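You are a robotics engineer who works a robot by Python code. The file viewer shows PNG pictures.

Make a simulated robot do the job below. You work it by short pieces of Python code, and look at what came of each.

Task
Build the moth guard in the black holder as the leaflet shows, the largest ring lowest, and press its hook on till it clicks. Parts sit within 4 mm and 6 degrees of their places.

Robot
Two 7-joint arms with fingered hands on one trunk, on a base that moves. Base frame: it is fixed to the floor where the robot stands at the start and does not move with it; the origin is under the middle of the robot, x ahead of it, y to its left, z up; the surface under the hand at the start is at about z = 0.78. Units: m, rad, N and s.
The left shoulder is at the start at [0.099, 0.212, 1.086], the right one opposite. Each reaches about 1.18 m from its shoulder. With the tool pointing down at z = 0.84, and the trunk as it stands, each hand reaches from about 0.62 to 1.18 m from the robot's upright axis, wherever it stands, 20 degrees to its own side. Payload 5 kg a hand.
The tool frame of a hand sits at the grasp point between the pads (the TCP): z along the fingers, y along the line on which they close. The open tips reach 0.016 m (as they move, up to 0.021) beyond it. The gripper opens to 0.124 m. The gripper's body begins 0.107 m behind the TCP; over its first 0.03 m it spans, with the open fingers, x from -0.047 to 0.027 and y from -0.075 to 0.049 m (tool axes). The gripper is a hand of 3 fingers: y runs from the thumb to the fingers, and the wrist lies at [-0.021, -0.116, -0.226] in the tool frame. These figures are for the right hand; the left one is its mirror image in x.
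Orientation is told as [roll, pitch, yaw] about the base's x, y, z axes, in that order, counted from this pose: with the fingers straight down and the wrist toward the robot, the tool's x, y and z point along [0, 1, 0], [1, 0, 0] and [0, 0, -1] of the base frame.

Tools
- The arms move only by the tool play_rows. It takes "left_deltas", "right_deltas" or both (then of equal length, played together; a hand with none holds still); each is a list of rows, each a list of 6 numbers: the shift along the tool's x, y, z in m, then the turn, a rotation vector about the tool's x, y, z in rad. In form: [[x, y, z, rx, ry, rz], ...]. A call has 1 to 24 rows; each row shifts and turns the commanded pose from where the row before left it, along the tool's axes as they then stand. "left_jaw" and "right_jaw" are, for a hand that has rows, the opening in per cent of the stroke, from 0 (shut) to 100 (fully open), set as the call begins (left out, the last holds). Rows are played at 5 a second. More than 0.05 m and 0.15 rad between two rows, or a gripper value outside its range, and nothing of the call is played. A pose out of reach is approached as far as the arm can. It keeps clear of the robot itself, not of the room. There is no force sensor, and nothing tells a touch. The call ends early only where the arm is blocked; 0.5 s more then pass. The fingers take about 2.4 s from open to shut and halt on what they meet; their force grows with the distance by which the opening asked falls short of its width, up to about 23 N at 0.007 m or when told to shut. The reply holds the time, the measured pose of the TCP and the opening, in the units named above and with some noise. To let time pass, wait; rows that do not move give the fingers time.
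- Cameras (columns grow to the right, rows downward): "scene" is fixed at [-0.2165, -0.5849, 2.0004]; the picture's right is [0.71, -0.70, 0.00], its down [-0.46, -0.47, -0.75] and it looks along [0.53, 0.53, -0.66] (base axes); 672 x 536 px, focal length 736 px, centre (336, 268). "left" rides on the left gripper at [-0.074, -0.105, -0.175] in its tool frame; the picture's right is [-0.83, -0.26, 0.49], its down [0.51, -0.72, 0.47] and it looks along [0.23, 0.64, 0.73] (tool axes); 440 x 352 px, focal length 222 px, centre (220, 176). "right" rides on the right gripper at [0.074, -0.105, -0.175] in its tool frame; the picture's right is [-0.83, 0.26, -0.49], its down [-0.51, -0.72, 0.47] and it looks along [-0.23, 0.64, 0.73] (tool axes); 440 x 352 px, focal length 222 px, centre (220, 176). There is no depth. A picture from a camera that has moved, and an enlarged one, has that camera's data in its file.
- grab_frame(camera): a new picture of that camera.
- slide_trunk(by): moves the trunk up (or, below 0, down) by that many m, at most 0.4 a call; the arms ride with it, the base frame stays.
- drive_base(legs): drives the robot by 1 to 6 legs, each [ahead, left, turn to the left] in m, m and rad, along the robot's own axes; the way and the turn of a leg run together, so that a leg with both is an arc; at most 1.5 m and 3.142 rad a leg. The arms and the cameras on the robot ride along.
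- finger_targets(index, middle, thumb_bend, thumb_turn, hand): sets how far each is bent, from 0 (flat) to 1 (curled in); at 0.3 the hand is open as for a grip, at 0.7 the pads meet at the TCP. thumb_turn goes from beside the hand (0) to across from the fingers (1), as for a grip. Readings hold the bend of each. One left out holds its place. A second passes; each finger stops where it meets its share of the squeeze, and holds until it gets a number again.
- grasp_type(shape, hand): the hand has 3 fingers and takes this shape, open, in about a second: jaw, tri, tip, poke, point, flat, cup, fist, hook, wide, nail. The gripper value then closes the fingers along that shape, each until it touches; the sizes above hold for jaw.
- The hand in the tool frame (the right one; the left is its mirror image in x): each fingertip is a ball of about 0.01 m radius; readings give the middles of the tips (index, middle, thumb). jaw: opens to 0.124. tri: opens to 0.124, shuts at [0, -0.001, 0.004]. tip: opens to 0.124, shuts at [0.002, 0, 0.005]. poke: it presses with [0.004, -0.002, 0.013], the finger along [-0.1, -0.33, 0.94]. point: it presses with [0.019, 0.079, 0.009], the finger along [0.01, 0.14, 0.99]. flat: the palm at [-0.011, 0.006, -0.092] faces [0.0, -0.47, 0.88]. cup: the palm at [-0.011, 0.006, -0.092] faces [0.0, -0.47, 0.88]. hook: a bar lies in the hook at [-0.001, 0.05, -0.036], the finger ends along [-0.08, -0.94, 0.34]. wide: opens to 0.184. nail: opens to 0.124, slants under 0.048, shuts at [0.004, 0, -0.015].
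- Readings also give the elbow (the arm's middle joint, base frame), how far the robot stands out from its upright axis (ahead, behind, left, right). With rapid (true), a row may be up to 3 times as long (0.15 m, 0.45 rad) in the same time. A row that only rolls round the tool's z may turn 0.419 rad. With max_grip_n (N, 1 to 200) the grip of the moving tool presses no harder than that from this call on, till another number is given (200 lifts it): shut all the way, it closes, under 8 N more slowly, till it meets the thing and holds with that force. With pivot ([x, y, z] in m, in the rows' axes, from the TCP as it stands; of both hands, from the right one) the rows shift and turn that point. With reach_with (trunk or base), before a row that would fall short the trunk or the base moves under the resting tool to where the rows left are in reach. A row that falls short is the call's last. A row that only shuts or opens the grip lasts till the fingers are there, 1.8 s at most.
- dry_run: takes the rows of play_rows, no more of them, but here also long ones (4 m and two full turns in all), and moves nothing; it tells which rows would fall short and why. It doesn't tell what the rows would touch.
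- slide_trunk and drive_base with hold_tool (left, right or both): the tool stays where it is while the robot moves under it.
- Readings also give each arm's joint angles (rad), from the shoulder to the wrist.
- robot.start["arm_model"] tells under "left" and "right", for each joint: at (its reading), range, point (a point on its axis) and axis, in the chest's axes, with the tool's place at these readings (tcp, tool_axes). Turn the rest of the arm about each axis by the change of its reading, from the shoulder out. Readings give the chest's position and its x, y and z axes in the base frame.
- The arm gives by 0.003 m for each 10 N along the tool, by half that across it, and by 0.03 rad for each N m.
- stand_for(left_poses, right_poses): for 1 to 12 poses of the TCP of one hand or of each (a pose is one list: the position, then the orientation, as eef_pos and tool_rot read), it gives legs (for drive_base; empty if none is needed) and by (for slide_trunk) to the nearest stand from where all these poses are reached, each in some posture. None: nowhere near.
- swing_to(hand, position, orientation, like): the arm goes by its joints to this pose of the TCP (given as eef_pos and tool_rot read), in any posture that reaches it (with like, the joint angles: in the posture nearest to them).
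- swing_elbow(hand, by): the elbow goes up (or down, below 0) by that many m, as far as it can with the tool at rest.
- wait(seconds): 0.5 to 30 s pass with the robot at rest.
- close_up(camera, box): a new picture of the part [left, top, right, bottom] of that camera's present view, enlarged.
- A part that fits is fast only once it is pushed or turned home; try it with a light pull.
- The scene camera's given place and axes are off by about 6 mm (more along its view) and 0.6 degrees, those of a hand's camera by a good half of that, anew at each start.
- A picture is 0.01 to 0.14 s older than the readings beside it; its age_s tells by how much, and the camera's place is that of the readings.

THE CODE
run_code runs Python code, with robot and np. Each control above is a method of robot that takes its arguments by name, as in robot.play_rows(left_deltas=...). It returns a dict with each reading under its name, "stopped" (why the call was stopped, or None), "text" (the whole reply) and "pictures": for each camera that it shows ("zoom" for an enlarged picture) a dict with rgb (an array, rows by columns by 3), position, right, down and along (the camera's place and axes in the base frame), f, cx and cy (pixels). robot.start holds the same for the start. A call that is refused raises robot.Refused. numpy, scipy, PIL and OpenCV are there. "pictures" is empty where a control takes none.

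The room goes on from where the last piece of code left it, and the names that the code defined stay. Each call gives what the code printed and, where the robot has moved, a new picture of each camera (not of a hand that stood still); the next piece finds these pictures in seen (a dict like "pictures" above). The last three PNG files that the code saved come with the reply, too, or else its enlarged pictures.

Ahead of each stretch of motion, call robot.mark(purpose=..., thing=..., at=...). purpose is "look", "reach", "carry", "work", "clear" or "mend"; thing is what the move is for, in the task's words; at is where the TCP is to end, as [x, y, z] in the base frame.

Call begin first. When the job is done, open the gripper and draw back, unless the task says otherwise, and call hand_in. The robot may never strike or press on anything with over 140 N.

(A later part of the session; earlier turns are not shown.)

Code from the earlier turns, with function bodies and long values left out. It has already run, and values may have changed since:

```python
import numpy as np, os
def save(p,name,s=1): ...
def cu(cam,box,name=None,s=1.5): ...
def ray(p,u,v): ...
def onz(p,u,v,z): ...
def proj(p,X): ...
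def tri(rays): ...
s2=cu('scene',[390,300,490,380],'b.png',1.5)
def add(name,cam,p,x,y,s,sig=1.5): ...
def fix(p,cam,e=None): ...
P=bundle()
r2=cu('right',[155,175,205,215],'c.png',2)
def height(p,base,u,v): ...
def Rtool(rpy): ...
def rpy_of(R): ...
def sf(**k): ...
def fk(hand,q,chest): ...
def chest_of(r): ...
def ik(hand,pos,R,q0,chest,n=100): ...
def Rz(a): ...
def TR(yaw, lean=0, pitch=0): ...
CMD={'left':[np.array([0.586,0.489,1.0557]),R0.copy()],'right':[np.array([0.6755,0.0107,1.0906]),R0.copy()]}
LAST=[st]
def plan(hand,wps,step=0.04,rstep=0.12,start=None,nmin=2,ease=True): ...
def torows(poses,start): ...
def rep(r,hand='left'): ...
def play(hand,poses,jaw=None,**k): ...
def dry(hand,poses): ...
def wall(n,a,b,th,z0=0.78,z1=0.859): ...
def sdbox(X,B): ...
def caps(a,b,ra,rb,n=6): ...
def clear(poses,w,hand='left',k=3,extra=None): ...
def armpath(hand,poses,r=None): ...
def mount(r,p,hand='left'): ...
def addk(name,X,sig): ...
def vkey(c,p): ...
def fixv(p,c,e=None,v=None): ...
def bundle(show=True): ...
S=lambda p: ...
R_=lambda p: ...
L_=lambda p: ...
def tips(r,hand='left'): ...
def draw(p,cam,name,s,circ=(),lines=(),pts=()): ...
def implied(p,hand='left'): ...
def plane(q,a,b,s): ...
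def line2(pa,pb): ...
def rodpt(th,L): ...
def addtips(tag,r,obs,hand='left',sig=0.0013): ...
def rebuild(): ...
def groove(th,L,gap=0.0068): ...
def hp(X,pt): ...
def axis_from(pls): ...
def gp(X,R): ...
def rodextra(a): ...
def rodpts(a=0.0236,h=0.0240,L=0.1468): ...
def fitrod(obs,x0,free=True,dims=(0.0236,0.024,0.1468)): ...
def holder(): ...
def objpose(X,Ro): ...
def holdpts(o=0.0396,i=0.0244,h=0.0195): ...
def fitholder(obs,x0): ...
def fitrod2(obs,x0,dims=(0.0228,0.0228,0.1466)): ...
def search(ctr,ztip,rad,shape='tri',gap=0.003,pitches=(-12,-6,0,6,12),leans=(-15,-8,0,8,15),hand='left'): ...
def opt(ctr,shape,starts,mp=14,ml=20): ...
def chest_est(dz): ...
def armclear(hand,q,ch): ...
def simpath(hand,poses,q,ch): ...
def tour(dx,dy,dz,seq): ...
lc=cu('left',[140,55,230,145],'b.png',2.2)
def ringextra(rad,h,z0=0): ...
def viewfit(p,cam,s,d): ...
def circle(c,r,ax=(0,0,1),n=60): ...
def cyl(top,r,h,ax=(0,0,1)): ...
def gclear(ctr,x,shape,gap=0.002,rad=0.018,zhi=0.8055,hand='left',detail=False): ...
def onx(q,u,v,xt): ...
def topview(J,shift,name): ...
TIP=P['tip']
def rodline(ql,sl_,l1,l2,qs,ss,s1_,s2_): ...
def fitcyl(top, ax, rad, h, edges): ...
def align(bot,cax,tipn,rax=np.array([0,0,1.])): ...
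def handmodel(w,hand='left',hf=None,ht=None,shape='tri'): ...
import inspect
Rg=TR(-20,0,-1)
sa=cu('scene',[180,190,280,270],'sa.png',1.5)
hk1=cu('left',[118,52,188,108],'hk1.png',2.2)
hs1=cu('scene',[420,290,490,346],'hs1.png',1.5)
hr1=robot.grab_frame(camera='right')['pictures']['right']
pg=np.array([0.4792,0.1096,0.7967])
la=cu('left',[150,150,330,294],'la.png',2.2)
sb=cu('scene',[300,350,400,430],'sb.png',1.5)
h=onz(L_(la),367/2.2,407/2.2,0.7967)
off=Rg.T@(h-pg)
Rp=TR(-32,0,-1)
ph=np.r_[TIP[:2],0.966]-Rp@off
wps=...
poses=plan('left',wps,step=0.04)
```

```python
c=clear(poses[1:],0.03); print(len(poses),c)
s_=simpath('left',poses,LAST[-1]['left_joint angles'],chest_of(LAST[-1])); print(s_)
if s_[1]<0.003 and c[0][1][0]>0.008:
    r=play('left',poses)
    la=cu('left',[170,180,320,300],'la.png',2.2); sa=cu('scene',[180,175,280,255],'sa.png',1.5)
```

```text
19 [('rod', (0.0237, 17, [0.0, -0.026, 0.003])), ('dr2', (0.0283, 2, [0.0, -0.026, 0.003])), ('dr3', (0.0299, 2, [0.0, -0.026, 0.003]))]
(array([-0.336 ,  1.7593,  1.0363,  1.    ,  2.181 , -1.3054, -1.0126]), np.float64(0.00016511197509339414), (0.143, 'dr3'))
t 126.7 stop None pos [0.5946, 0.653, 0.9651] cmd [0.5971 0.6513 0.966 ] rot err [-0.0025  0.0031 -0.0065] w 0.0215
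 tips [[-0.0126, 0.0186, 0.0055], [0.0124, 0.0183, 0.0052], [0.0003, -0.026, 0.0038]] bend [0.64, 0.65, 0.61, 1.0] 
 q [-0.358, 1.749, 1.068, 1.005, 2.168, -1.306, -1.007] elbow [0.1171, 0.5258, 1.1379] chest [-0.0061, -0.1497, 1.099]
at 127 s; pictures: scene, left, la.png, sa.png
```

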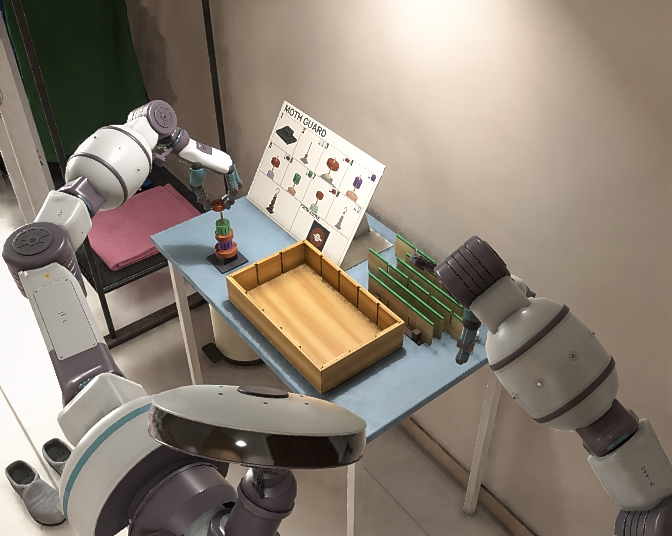

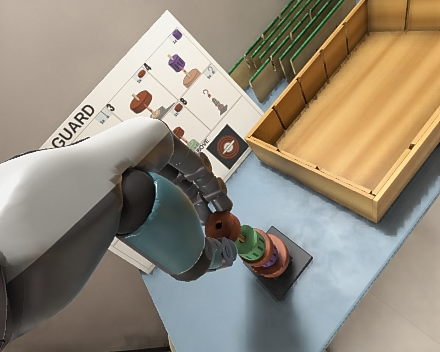

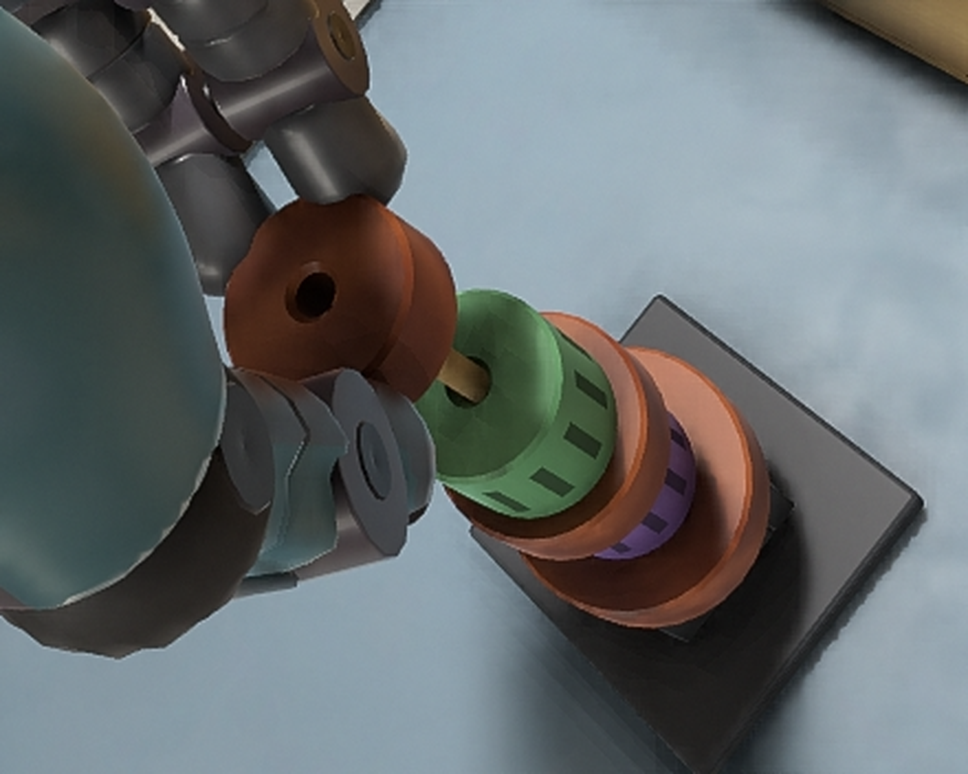

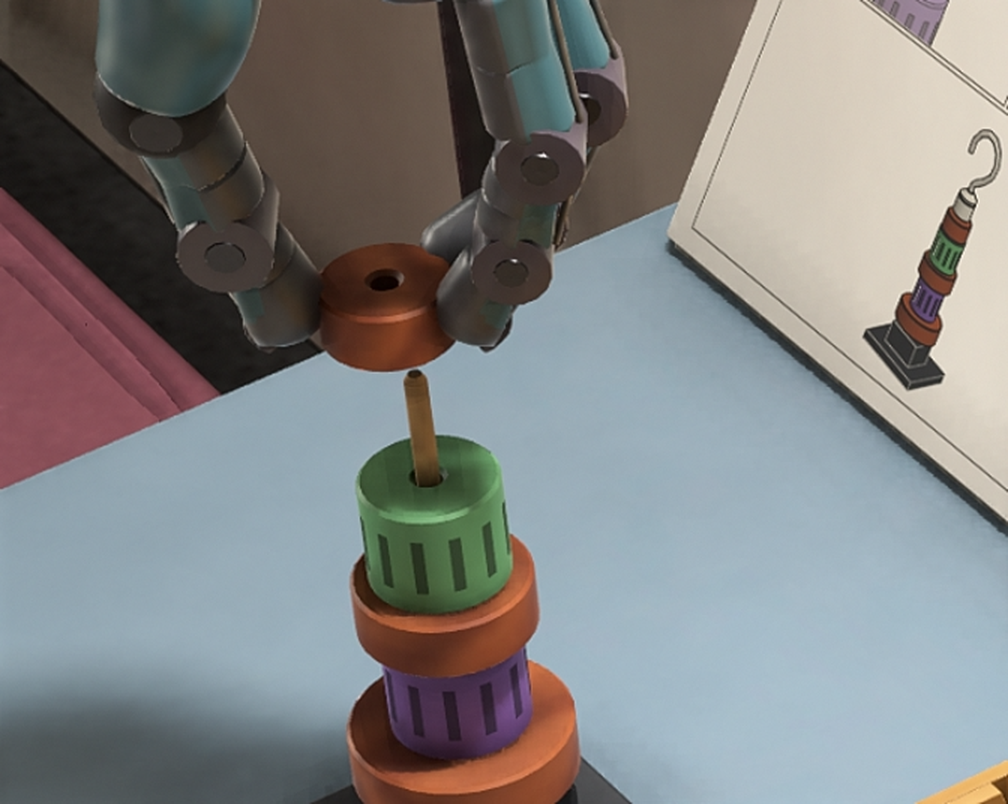

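```python
P['r4']=np.array([0.598,0.6521,0.9033])
for n in ('pFR','r4','HoFR','HoNR','HbNR','tip'): print(n,proj(L_(la),P[n])*2.2,proj(S(sa),P[n])*1.5)
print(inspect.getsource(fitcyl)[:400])
print(tri([ray(L_(la),311/2.2,291/2.2),ray(S(sa),384/1.5,279/1.5)]))
print(tri([ray(L_(la),466/2.2,383/2.2),ray(S(sa),428/1.5,476/1.5)]))
```

```text
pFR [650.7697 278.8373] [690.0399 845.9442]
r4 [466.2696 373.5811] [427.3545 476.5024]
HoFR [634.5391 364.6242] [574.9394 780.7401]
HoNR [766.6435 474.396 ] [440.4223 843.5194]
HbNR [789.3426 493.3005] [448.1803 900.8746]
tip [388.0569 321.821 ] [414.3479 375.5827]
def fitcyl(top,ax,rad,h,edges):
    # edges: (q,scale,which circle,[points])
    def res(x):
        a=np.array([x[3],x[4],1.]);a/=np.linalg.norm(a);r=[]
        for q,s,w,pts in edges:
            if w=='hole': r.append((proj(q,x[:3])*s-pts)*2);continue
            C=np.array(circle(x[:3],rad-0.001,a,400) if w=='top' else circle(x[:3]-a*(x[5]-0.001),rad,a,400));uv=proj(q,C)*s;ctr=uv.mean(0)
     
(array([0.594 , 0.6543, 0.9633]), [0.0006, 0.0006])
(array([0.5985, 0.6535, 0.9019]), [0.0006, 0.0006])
at 127 s; pictures: none, as the robot has not moved
```

```python
viewfit(la,'left',2.2,{'pFR':(659,297),'r4':(466,383),'HbNR':(792,505)})
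ql,qs=L_(la),S(sa)
top,e=tri([ray(ql,311/2.2,291/2.2),ray(qs,384/1.5,279/1.5)]);print(top,e)
top,cax,hh=fitcyl(top,np.array([0,0,1.]),0.017,0.016,[(ql,2.2,'hole',np.array([311,291.])),(qs,1.5,'hole',np.array([384,279.])),
 (ql,2.2,'top',np.array([[403,280],[396,232],[390,325],[224,310],[235,365]],float)),(ql,2.2,'bot',np.array([[457,310],[448,270],[447,358]],float)),
 (qs,1.5,'top',np.array([[385,317],[345,311],[385,244],[345,254]],float)),(qs,1.5,'bot',np.array([[390,370],[345,361],[435,360]],float))])
bot=top-cax*0.016; print('bot',bot,'axis',cax)
draw(la,'left','la.png',2.2,lines=cyl(top,0.017,0.016,cax)+[[P['r4'],TIP]]+cyl(P['r4'],0.0185,0.03))
draw(sa,'scene','sa.png',1.5,lines=cyl(top,0.017,0.016,cax)+[[P['r4'],TIP]]+cyl(P['r4'],0.0185,0.03))
```

```text
view [ 0.0012 -0.0014  0.0008 -0.0023 -0.0036  0.0006] rms 4.108191301989204
[0.5936 0.6528 0.9651] [0.0001, 0.0001]
cyl [ 0.594   0.6529  0.9647  0.0473 -0.0046  0.0159] rms 1.2468812724022167
bot [0.5932 0.6529 0.9488] axis [ 0.0473 -0.0046  0.9989]
at 127 s; pictures: la.png, sa.png
```

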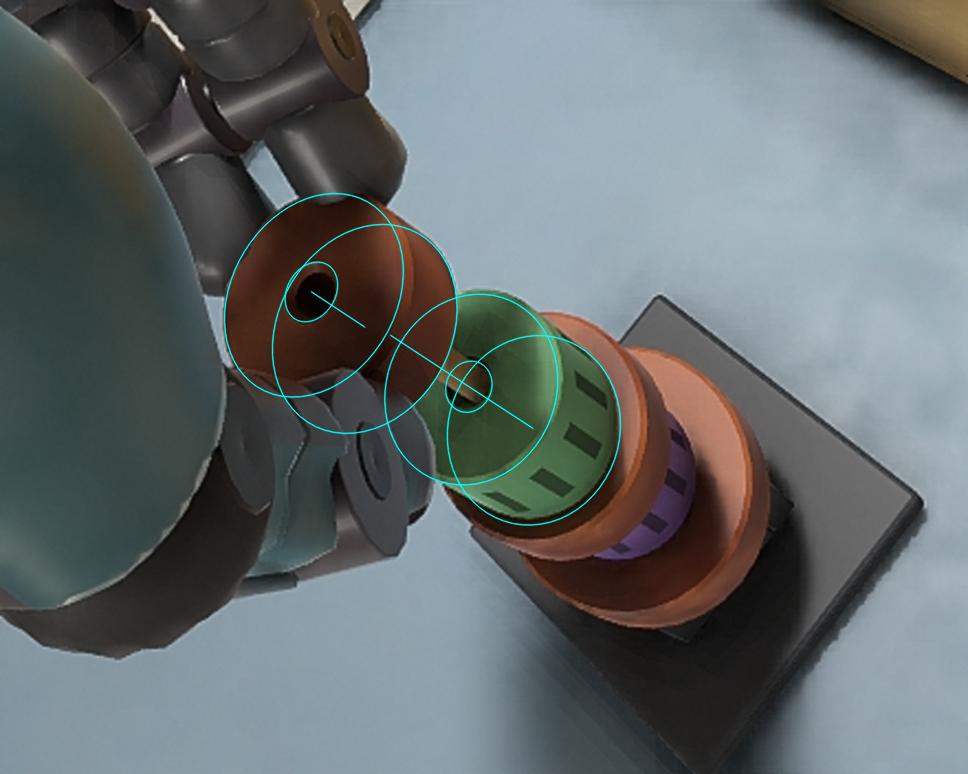

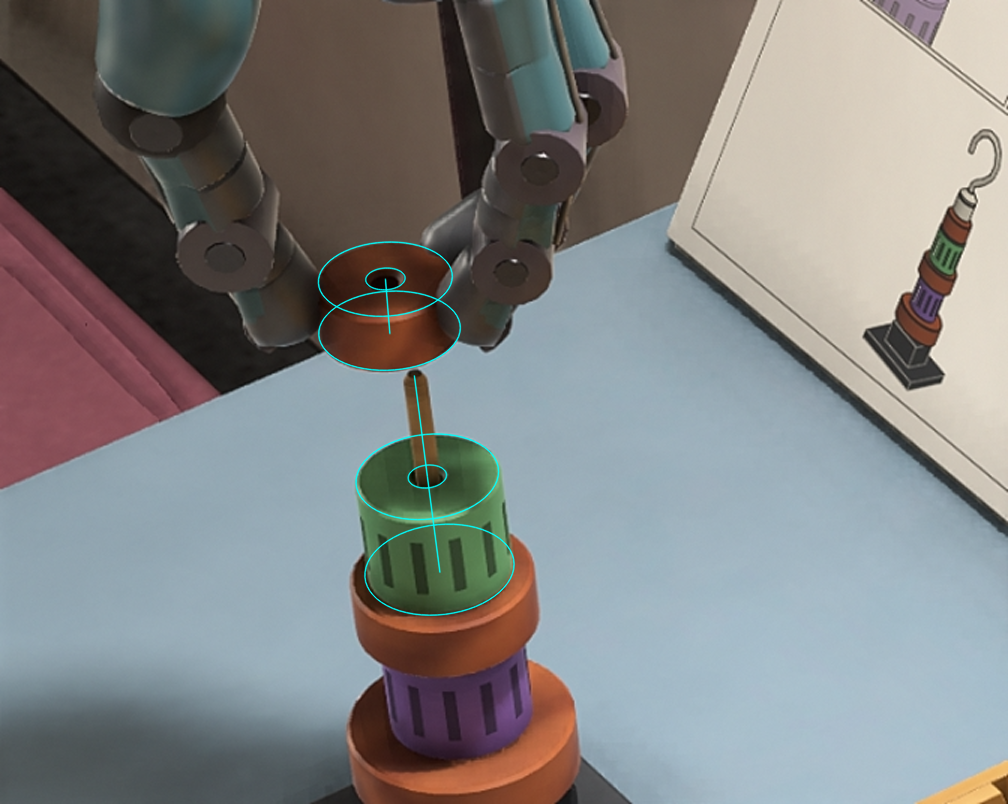

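```python
p0,Rn=align(bot,cax,TIP+[0.0001,0,0]); print(p0,CMD['left'][0])
poses=[(p0+[0,0,dz],Rn) for dz in (-0.003,-0.007,-0.010,-0.013,-0.016,-0.019,-0.023)]
r=play('left',poses)
la=cu('left',[170,180,320,300],'la.png',2.2); sa=cu('scene',[180,175,280,255],'sa.png',1.5)
```

```text
[0.6013 0.6505 0.9662] [0.5971 0.6513 0.966 ]
t 128.4 stop None pos [0.599, 0.6527, 0.9429] cmd [0.6013 0.6505 0.9432] rot err [-0.0009  0.0071 -0.0053] w 0.0213
 tips [[-0.0126, 0.0186, 0.0055], [0.0124, 0.0183, 0.0052], [0.0003, -0.026, 0.0038]] bend [0.64, 0.65, 0.61, 1.0] 
 q [-0.382, 1.721, 1.058, 1.044, 2.199, -1.227, -1.04] elbow [0.1032, 0.531, 1.1246] chest [-0.0059, -0.1496, 1.099]
at 128 s; pictures: scene, left, la.png, sa.png
```

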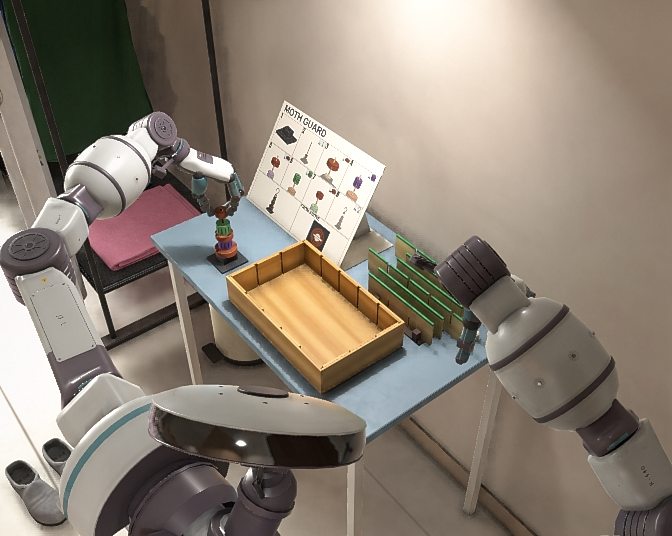

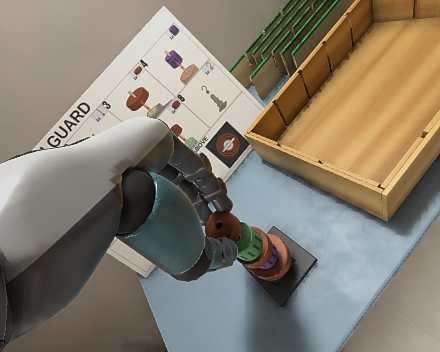

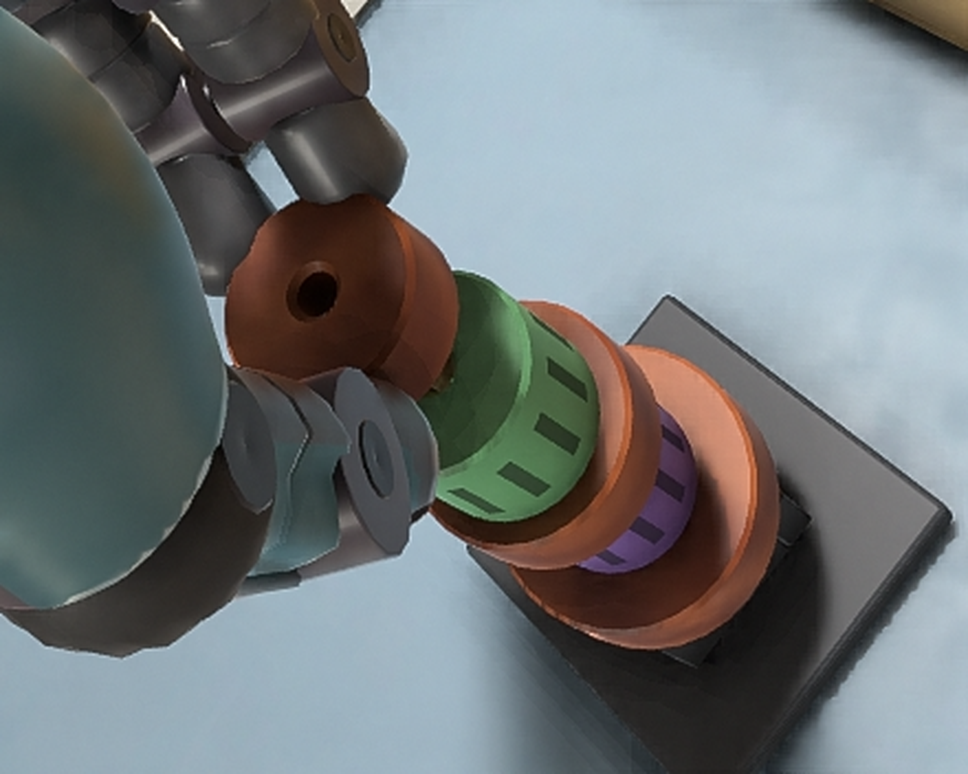

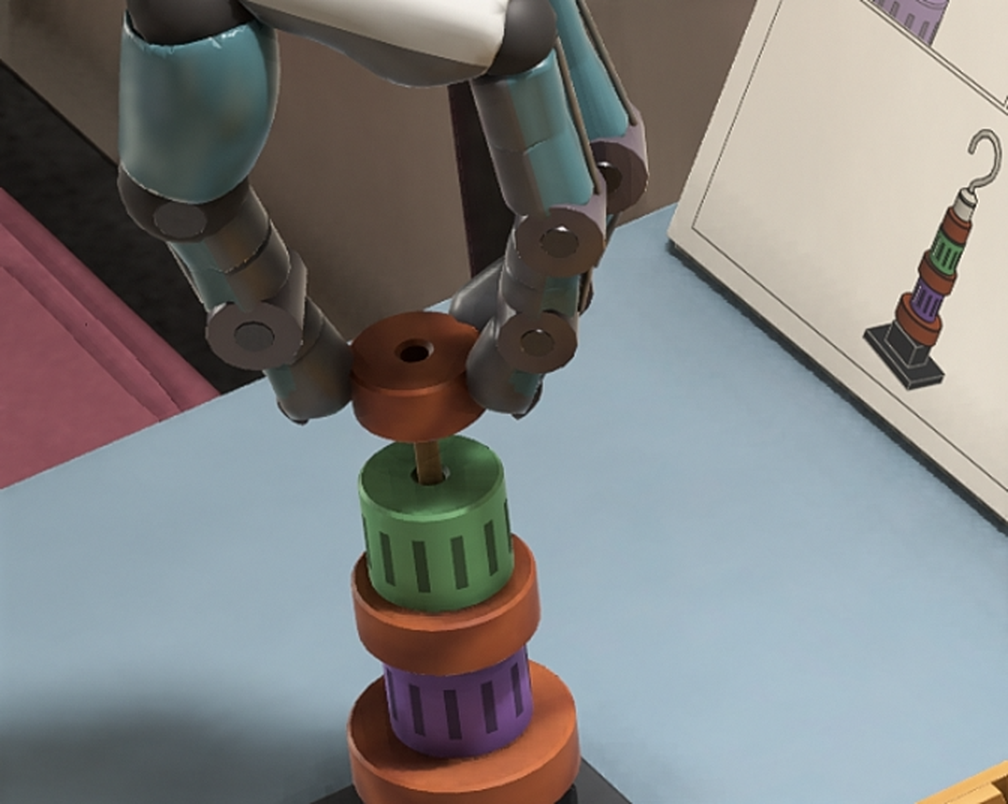

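```python
p0,Rn=CMD['left']; pe=p0+[-0.0007,0.0003,-0.022]
r=play('left',plan('left',[(pe,Rn)],step=0.008))
la=cu('left',[170,180,320,300],'la.png',2.2); sa=cu('scene',[180,175,280,255],'sa.png',1.5)
```

```text
t 129.7 stop None pos [0.5995, 0.6514, 0.9211] cmd [0.6006 0.6508 0.9212] rot err [ 0.0001  0.0061 -0.0053] w 0.0213
 tips [[-0.0126, 0.0186, 0.0055], [0.0124, 0.0183, 0.0052], [0.0003, -0.026, 0.0038]] bend [0.64, 0.65, 0.61, 1.0] 
 q [-0.407, 1.714, 1.04, 1.052, 2.222, -1.192, -1.061] elbow [0.1067, 0.5301, 1.1226] chest [-0.006, -0.1497, 1.099]
at 130 s; pictures: scene, left, la.png, sa.png
```

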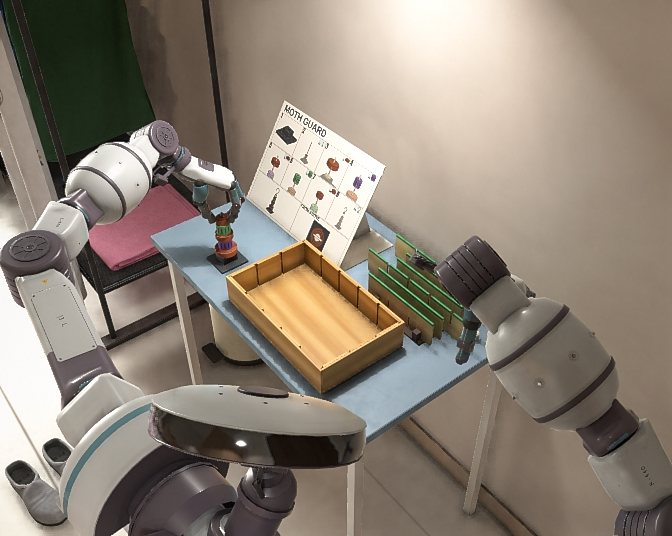

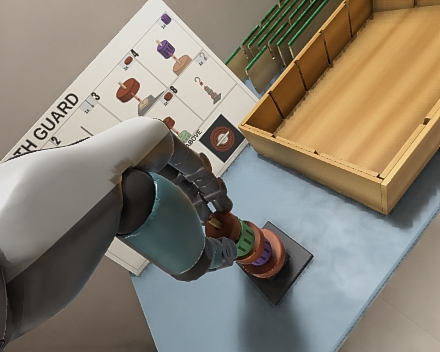

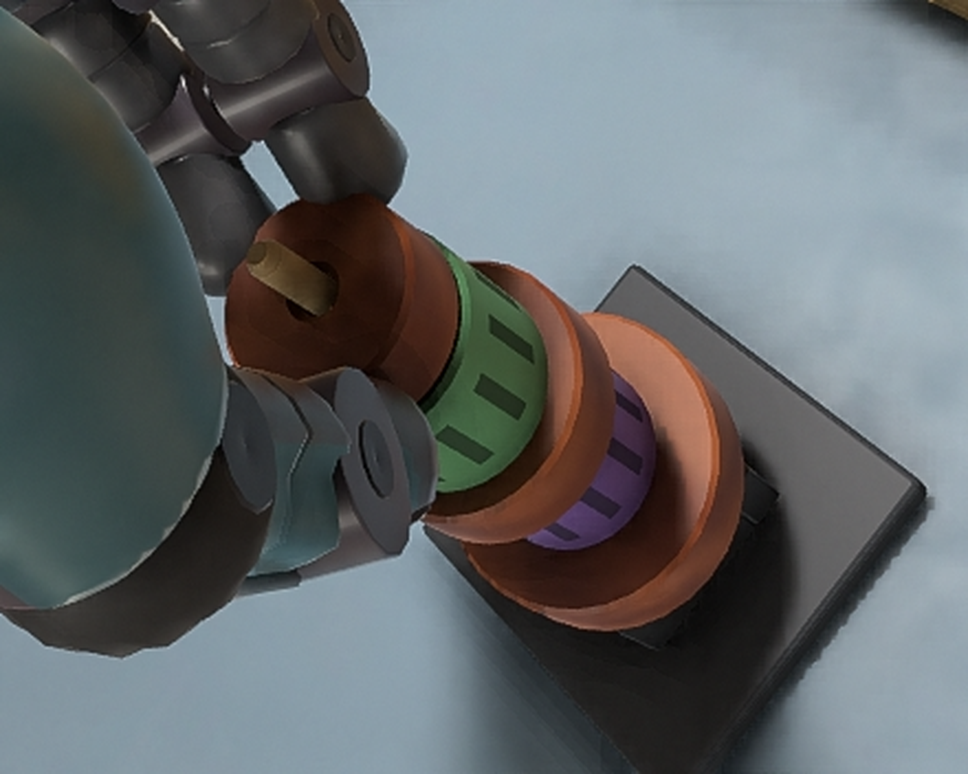

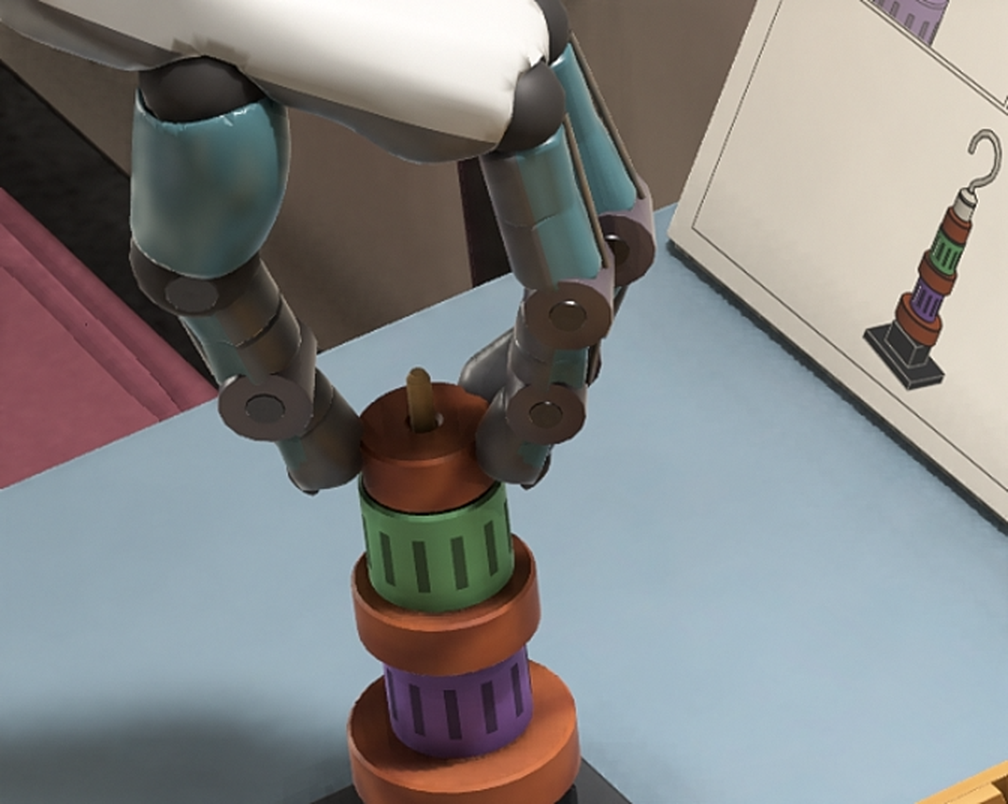

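```python
z1=cu('scene',[290,200,370,264],'z1.png',1.5)
z2=cu('left',[165,60,275,170],'z2.png',2.2)
z3=cu('scene',[240,95,400,235],'z3.png',1.6)
```

```text
at 130 s; pictures: z1.png, z2.png, z3.png
```

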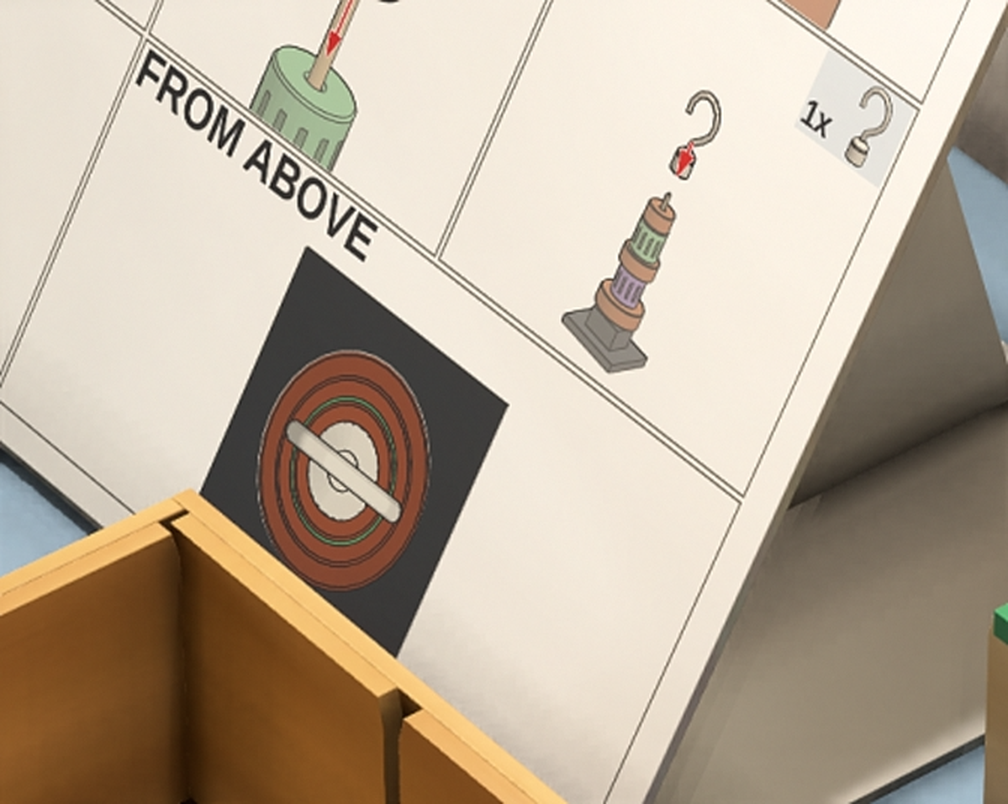

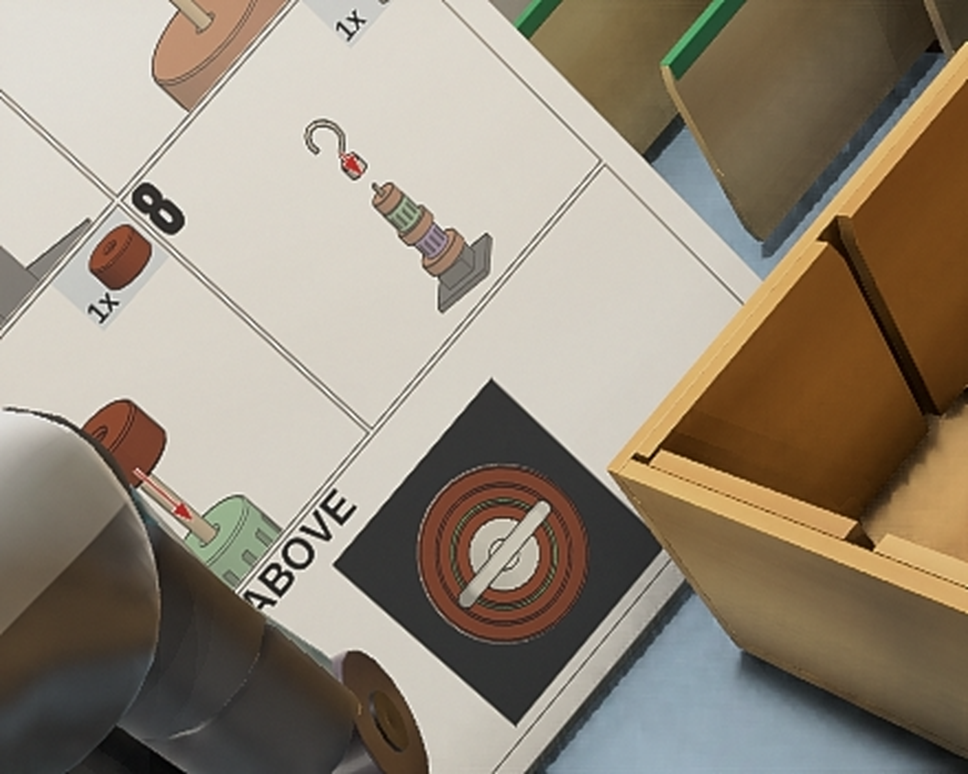

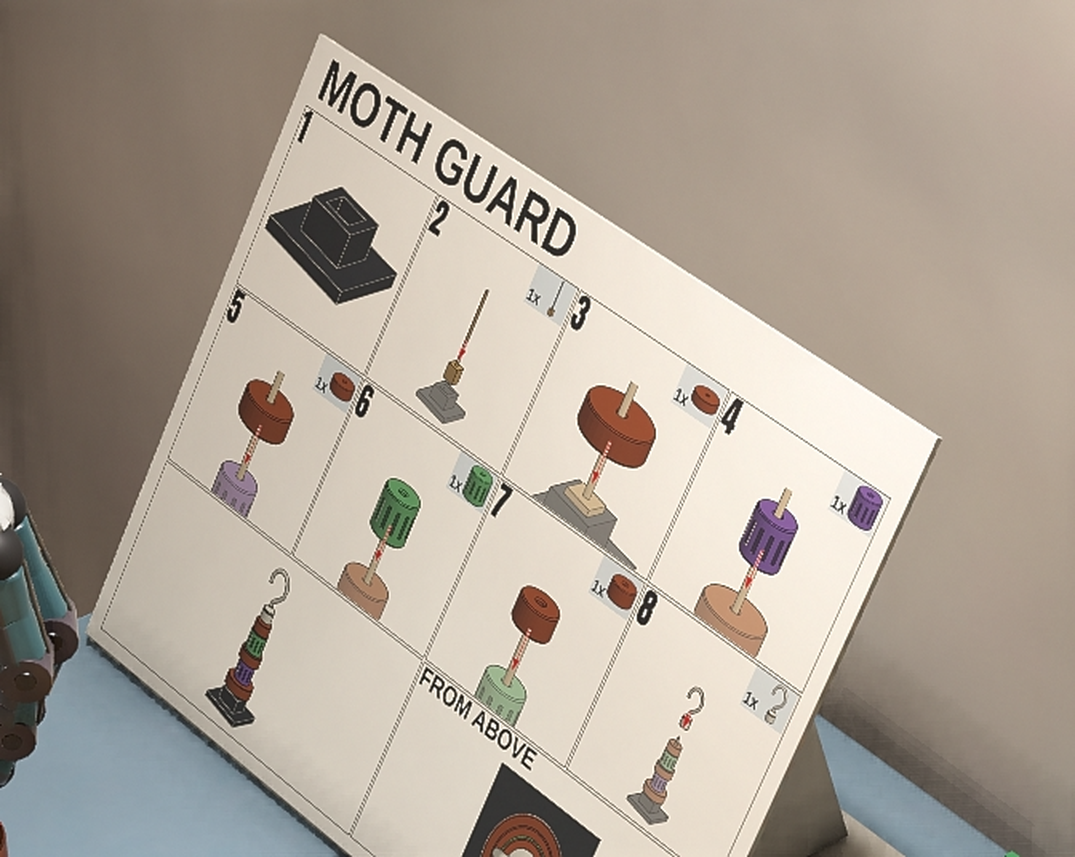

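```python
hr2=cu('right',[110,112,170,160],'hr2.png',2.2)
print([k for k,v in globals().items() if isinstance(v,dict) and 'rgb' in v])
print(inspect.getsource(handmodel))
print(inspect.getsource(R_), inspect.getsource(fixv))
```

```text
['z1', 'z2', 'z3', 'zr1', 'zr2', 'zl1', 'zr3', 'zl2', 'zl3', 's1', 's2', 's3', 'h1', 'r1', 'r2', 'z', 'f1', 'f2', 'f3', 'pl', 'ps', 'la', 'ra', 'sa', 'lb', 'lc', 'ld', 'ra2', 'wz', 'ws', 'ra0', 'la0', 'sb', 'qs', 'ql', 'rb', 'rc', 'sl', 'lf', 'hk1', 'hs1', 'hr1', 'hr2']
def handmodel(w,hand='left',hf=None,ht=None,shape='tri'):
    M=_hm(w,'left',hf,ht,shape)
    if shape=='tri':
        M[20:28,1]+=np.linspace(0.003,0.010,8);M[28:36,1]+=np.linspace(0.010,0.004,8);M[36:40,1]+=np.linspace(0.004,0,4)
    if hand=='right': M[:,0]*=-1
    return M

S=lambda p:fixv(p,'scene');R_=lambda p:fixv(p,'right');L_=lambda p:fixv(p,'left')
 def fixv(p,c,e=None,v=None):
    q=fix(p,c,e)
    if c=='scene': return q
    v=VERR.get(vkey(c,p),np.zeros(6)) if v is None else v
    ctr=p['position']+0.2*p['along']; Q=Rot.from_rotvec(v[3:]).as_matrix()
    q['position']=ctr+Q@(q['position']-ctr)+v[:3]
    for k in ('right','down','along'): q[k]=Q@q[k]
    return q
at 130 s; pictures: hr2.png
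```

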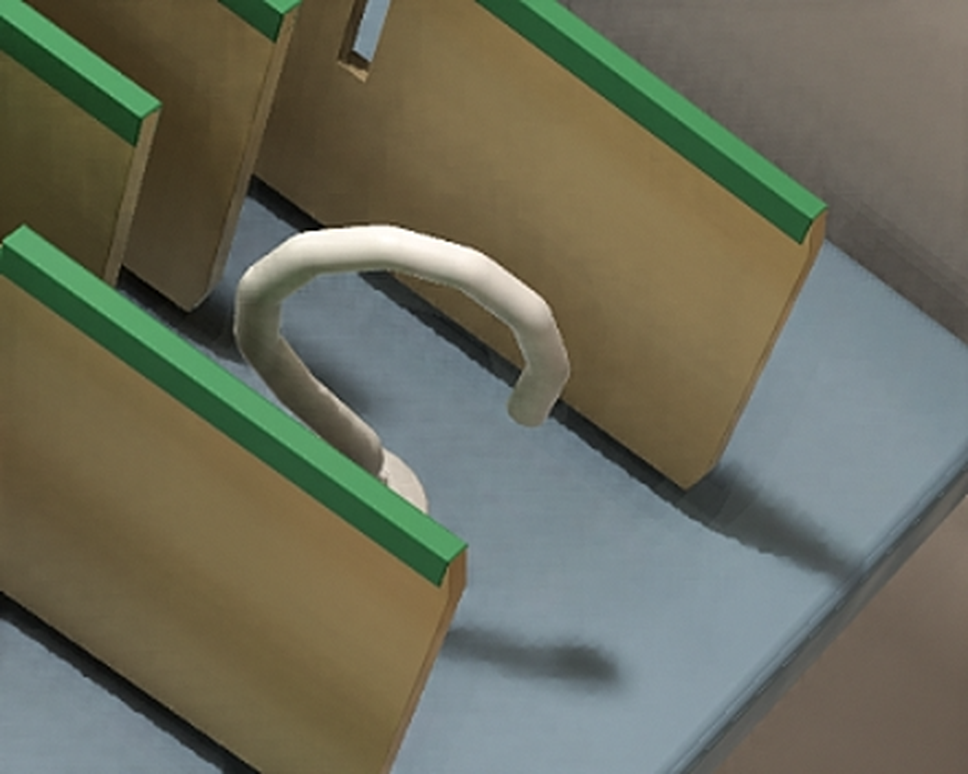

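```python
H0=np.array([0.829,0.029,0.83])
for k,v in list(globals().items()):
    if isinstance(v,dict) and 'rgb' in v:
        uv=proj(v,H0); hgt,wid=v['rgb'].shape[:2]; d=(H0-v['position'])@v['along']
        if d>0 and 0<uv[0]<wid and 0<uv[1]<hgt: print(k,uv.round(0),(wid,hgt),'px/mm',round(v['f']/d/1000,2),v['position'])
z4=cu('scene',[350,202,366,216],'z4.png',1.2)
z5=cu('left',[170,15,250,79],'z5.png',2.2)
```

```text
zr2 [218. 125.] (440, 352) px/mm 1.75 [0.571  0.0843 1.2652]
s2 [570. 107.] (672, 536) px/mm 2.99 [-0.2165 -0.5849  2.0004]
r2 [171. 194.] (440, 352) px/mm 3.93 [0.571  0.0843 1.2652]
f2 [ 65. 150.] (440, 352) px/mm 0.65 [0.571  0.0843 1.2652]
ps [475. 316.] (672, 536) px/mm 0.45 [-0.2165 -0.5849  2.0004]
lb [ 17. 269.] (440, 352) px/mm 2.08 [0.5239 0.0666 1.0001]
lc [165. 138.] (440, 352) px/mm 2.16 [0.4241 0.0105 0.9998]
rc [304.  89.] (440, 352) px/mm 1.88 [ 0.4809 -0.066   1.2639]
hk1 [245. 200.] (440, 352) px/mm 3.08 [0.3532 0.0765 0.9977]
hs1 [527. 248.] (672, 536) px/mm 4.26 [-0.2165 -0.5849  2.0004]
hr1 [133. 136.] (440, 352) px/mm 0.43 [ 0.4819 -0.0667  1.2654]
hr2 [172. 175.] (440, 352) px/mm 3.13 [ 0.4819 -0.0667  1.2653]
at 130 s; pictures: z4.png, z5.png
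```

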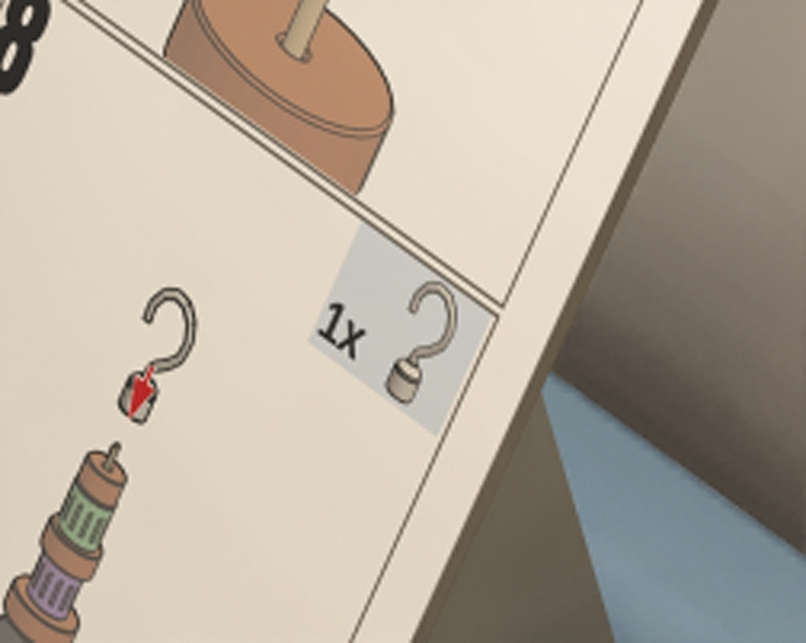

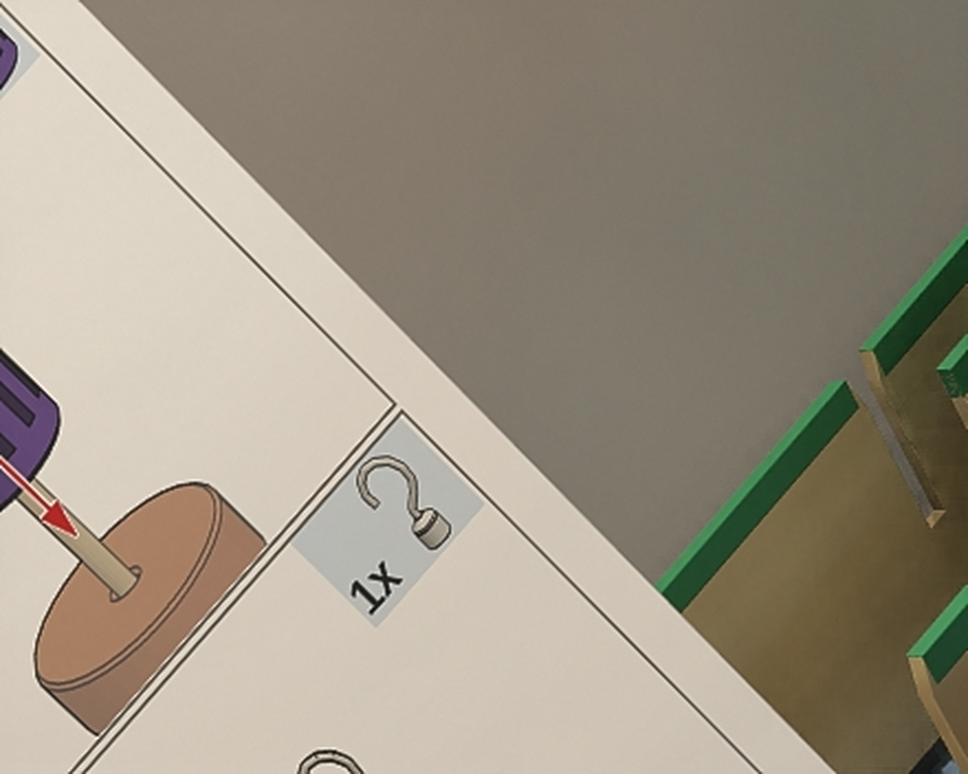

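```python
save(r2,'v1.png',2.2); save(s2,'v2.png',1.5); save(lc,'v3.png',2.2)
```

```text
at 130 s; pictures: v1.png, v2.png, v3.png
```

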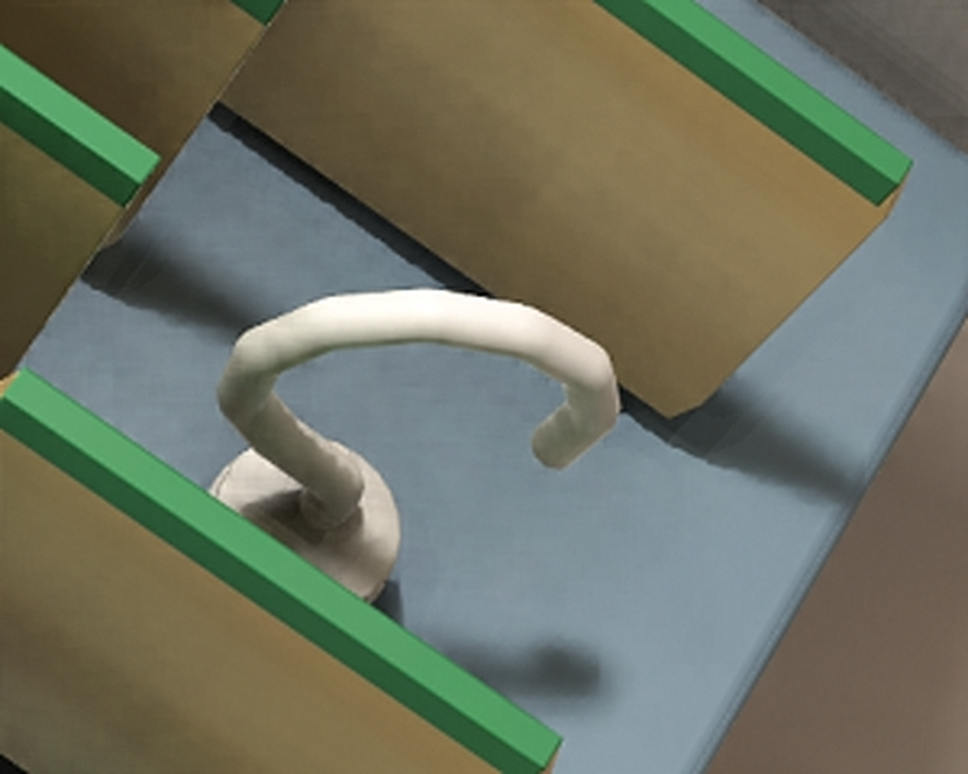

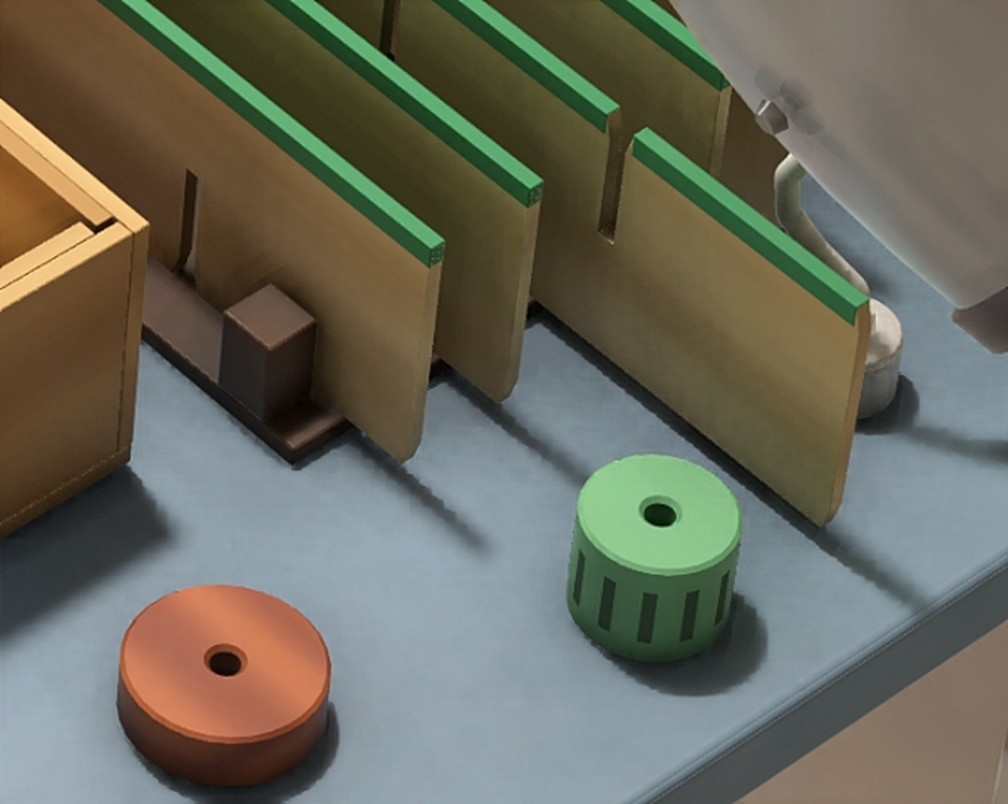

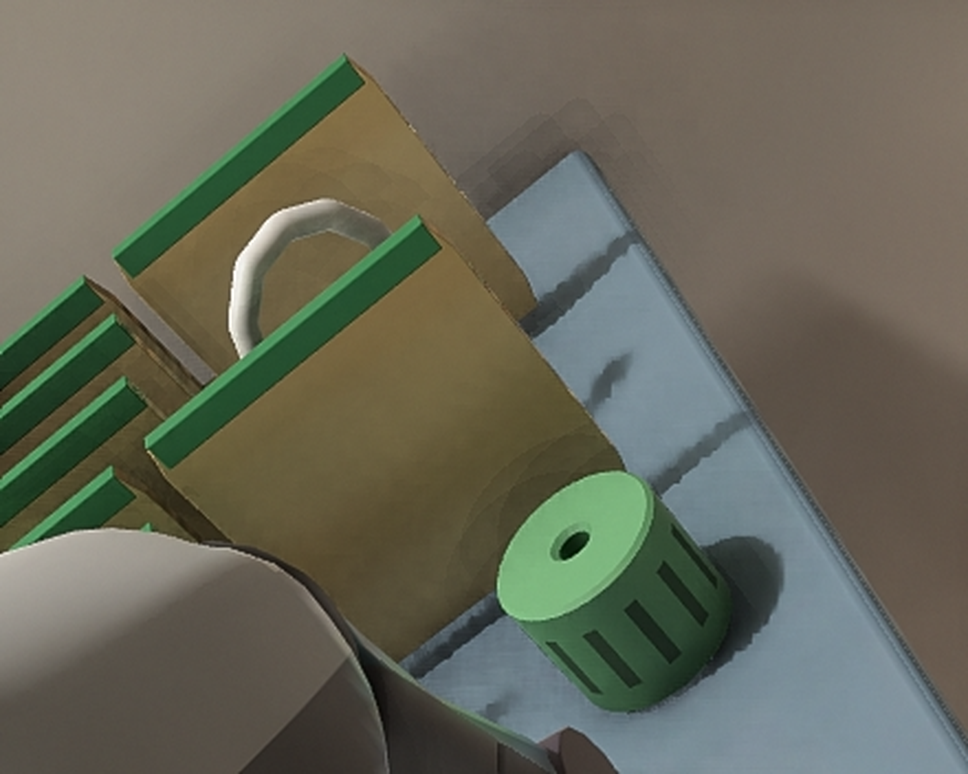

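```python
for nm,p,cam,s in (('r2',r2,'right',2.2),('hr2',hr2,'right',2.2),('hk1',hk1,'left',2.2),('lc',lc,'left',2.2),('s2',s2,'scene',1.5),('hs1',hs1,'scene',1.5)):
    q=fixv(p,cam); print(nm,{n:(proj(q,P[n])*s).round(0).tolist() for n in ('d1r','d2r','d3r','d4r','d5r','d6r')})
```

```text
r2 {'d1r': [-357.0, 822.0], 'd2r': [-174.0, 584.0], 'd3r': [552.0, 752.0], 'd4r': [151.0, 173.0], 'd5r': [291.0, -12.0], 'd6r': [903.0, 174.0]}
hr2 {'d1r': [-353.0, 478.0], 'd2r': [-173.0, 343.0], 'd3r': [452.0, 552.0], 'd4r': [148.0, 113.0], 'd5r': [287.0, 7.0], 'd6r': [816.0, 213.0]}
hk1 {'d1r': [332.0, 779.0], 'd2r': [285.0, 695.0], 'd3r': [623.0, 256.0], 'd4r': [212.0, 551.0], 'd5r': [175.0, 488.0], 'd6r': [473.0, 115.0]}
lc {'d1r': [166.0, 613.0], 'd2r': [150.0, 526.0], 'd3r': [419.0, 217.0], 'd4r': [128.0, 379.0], 'd5r': [115.0, 316.0], 'd6r': [346.0, 55.0]}
s2 {'d1r': [439.0, 245.0], 'd2r': [536.0, 184.0], 'd3r': [863.0, 303.0], 'd4r': [729.0, 70.0], 'd5r': [823.0, 12.0], 'd6r': [1145.0, 124.0]}
hs1 {'d1r': [195.0, 493.0], 'd2r': [335.0, 407.0], 'd3r': [801.0, 576.0], 'd4r': [611.0, 244.0], 'd5r': [744.0, 160.0], 'd6r': [1205.0, 321.0]}
at 130 s; pictures: none, as the robot has not moved
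```

```python
viewfit(hr2,'right',2.2,{'d3r':(458,555),'d4r':(152,113),'d6r':(819,214)})
viewfit(hk1,'left',2.2,{'d3r':(616,260),'d6r':(465,118),'d4r':(202,553),'d5r':(166,491),'d2r':(278,697)})
V={'hr2':(R_(hr2),2.2),'r2':(R_(r2),2.2),'hk1':(L_(hk1),2.2),'lc':(L_(lc),2.2),'s2':(S(s2),1.5),'hs1':(S(hs1),1.5)}
hp={'hr2':[(258,340),(257,285),(305,250),(385,247),(470,270),(530,315),(548,370),(527,408)],
    'r2':[(243,395),(256,352),(330,320),(430,316),(530,332),(592,368),(597,412),(553,447)]}
Xs=[]
for a,b in zip(hp['hr2'],hp['r2']):
    X,e=tri([ray(V['hr2'][0],a[0]/2.2,a[1]/2.2),ray(V['r2'][0],b[0]/2.2,b[1]/2.2)]);Xs.append(X);print(X,e,(proj(V['hk1'][0],X)*2.2).round(0),(proj(V['lc'][0],X)*2.2).round(0),(proj(V['s2'][0],X)*1.5).round(0))
```

```text
view [ 0.      0.0007 -0.0002 -0.0001  0.0001 -0.0002] rms 1.1589714008803282
view [-0.0002 -0.0007 -0.0002 -0.0009  0.0007 -0.0012] rms 0.8743685761645936
[0.82   0.0488 0.829 ] [0.0, 0.0] [458. 589.] [303. 407.] [789. 212.]
[0.8189 0.0508 0.8407] [0.0001, 0.0001] [392. 539.] [259. 375.] [784. 173.]
[0.8205 0.0464 0.8511] [0.0001, 0.0001] [356. 459.] [238. 320.] [810. 146.]
[0.8238 0.0376 0.8566] [0.0001, 0.0001] [364. 379.] [248. 264.] [854. 140.]
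[0.8279 0.027  0.8573] [0.0002, 0.0002] [404. 317.] [280. 220.] [904. 152.]
[0.8312 0.0182 0.8521] [0.0002, 0.0002] [466. 298.] [326. 206.] [942. 182.]
[0.8333 0.0136 0.8413] [0.0002, 0.0002] [536. 333.] [374. 229.] [958. 222.]
[0.833  0.0146 0.8312] [0.0002, 0.0002] [580. 393.] [402. 270.] [948. 253.]
at 130 s; pictures: none, as the robot has not moved
```

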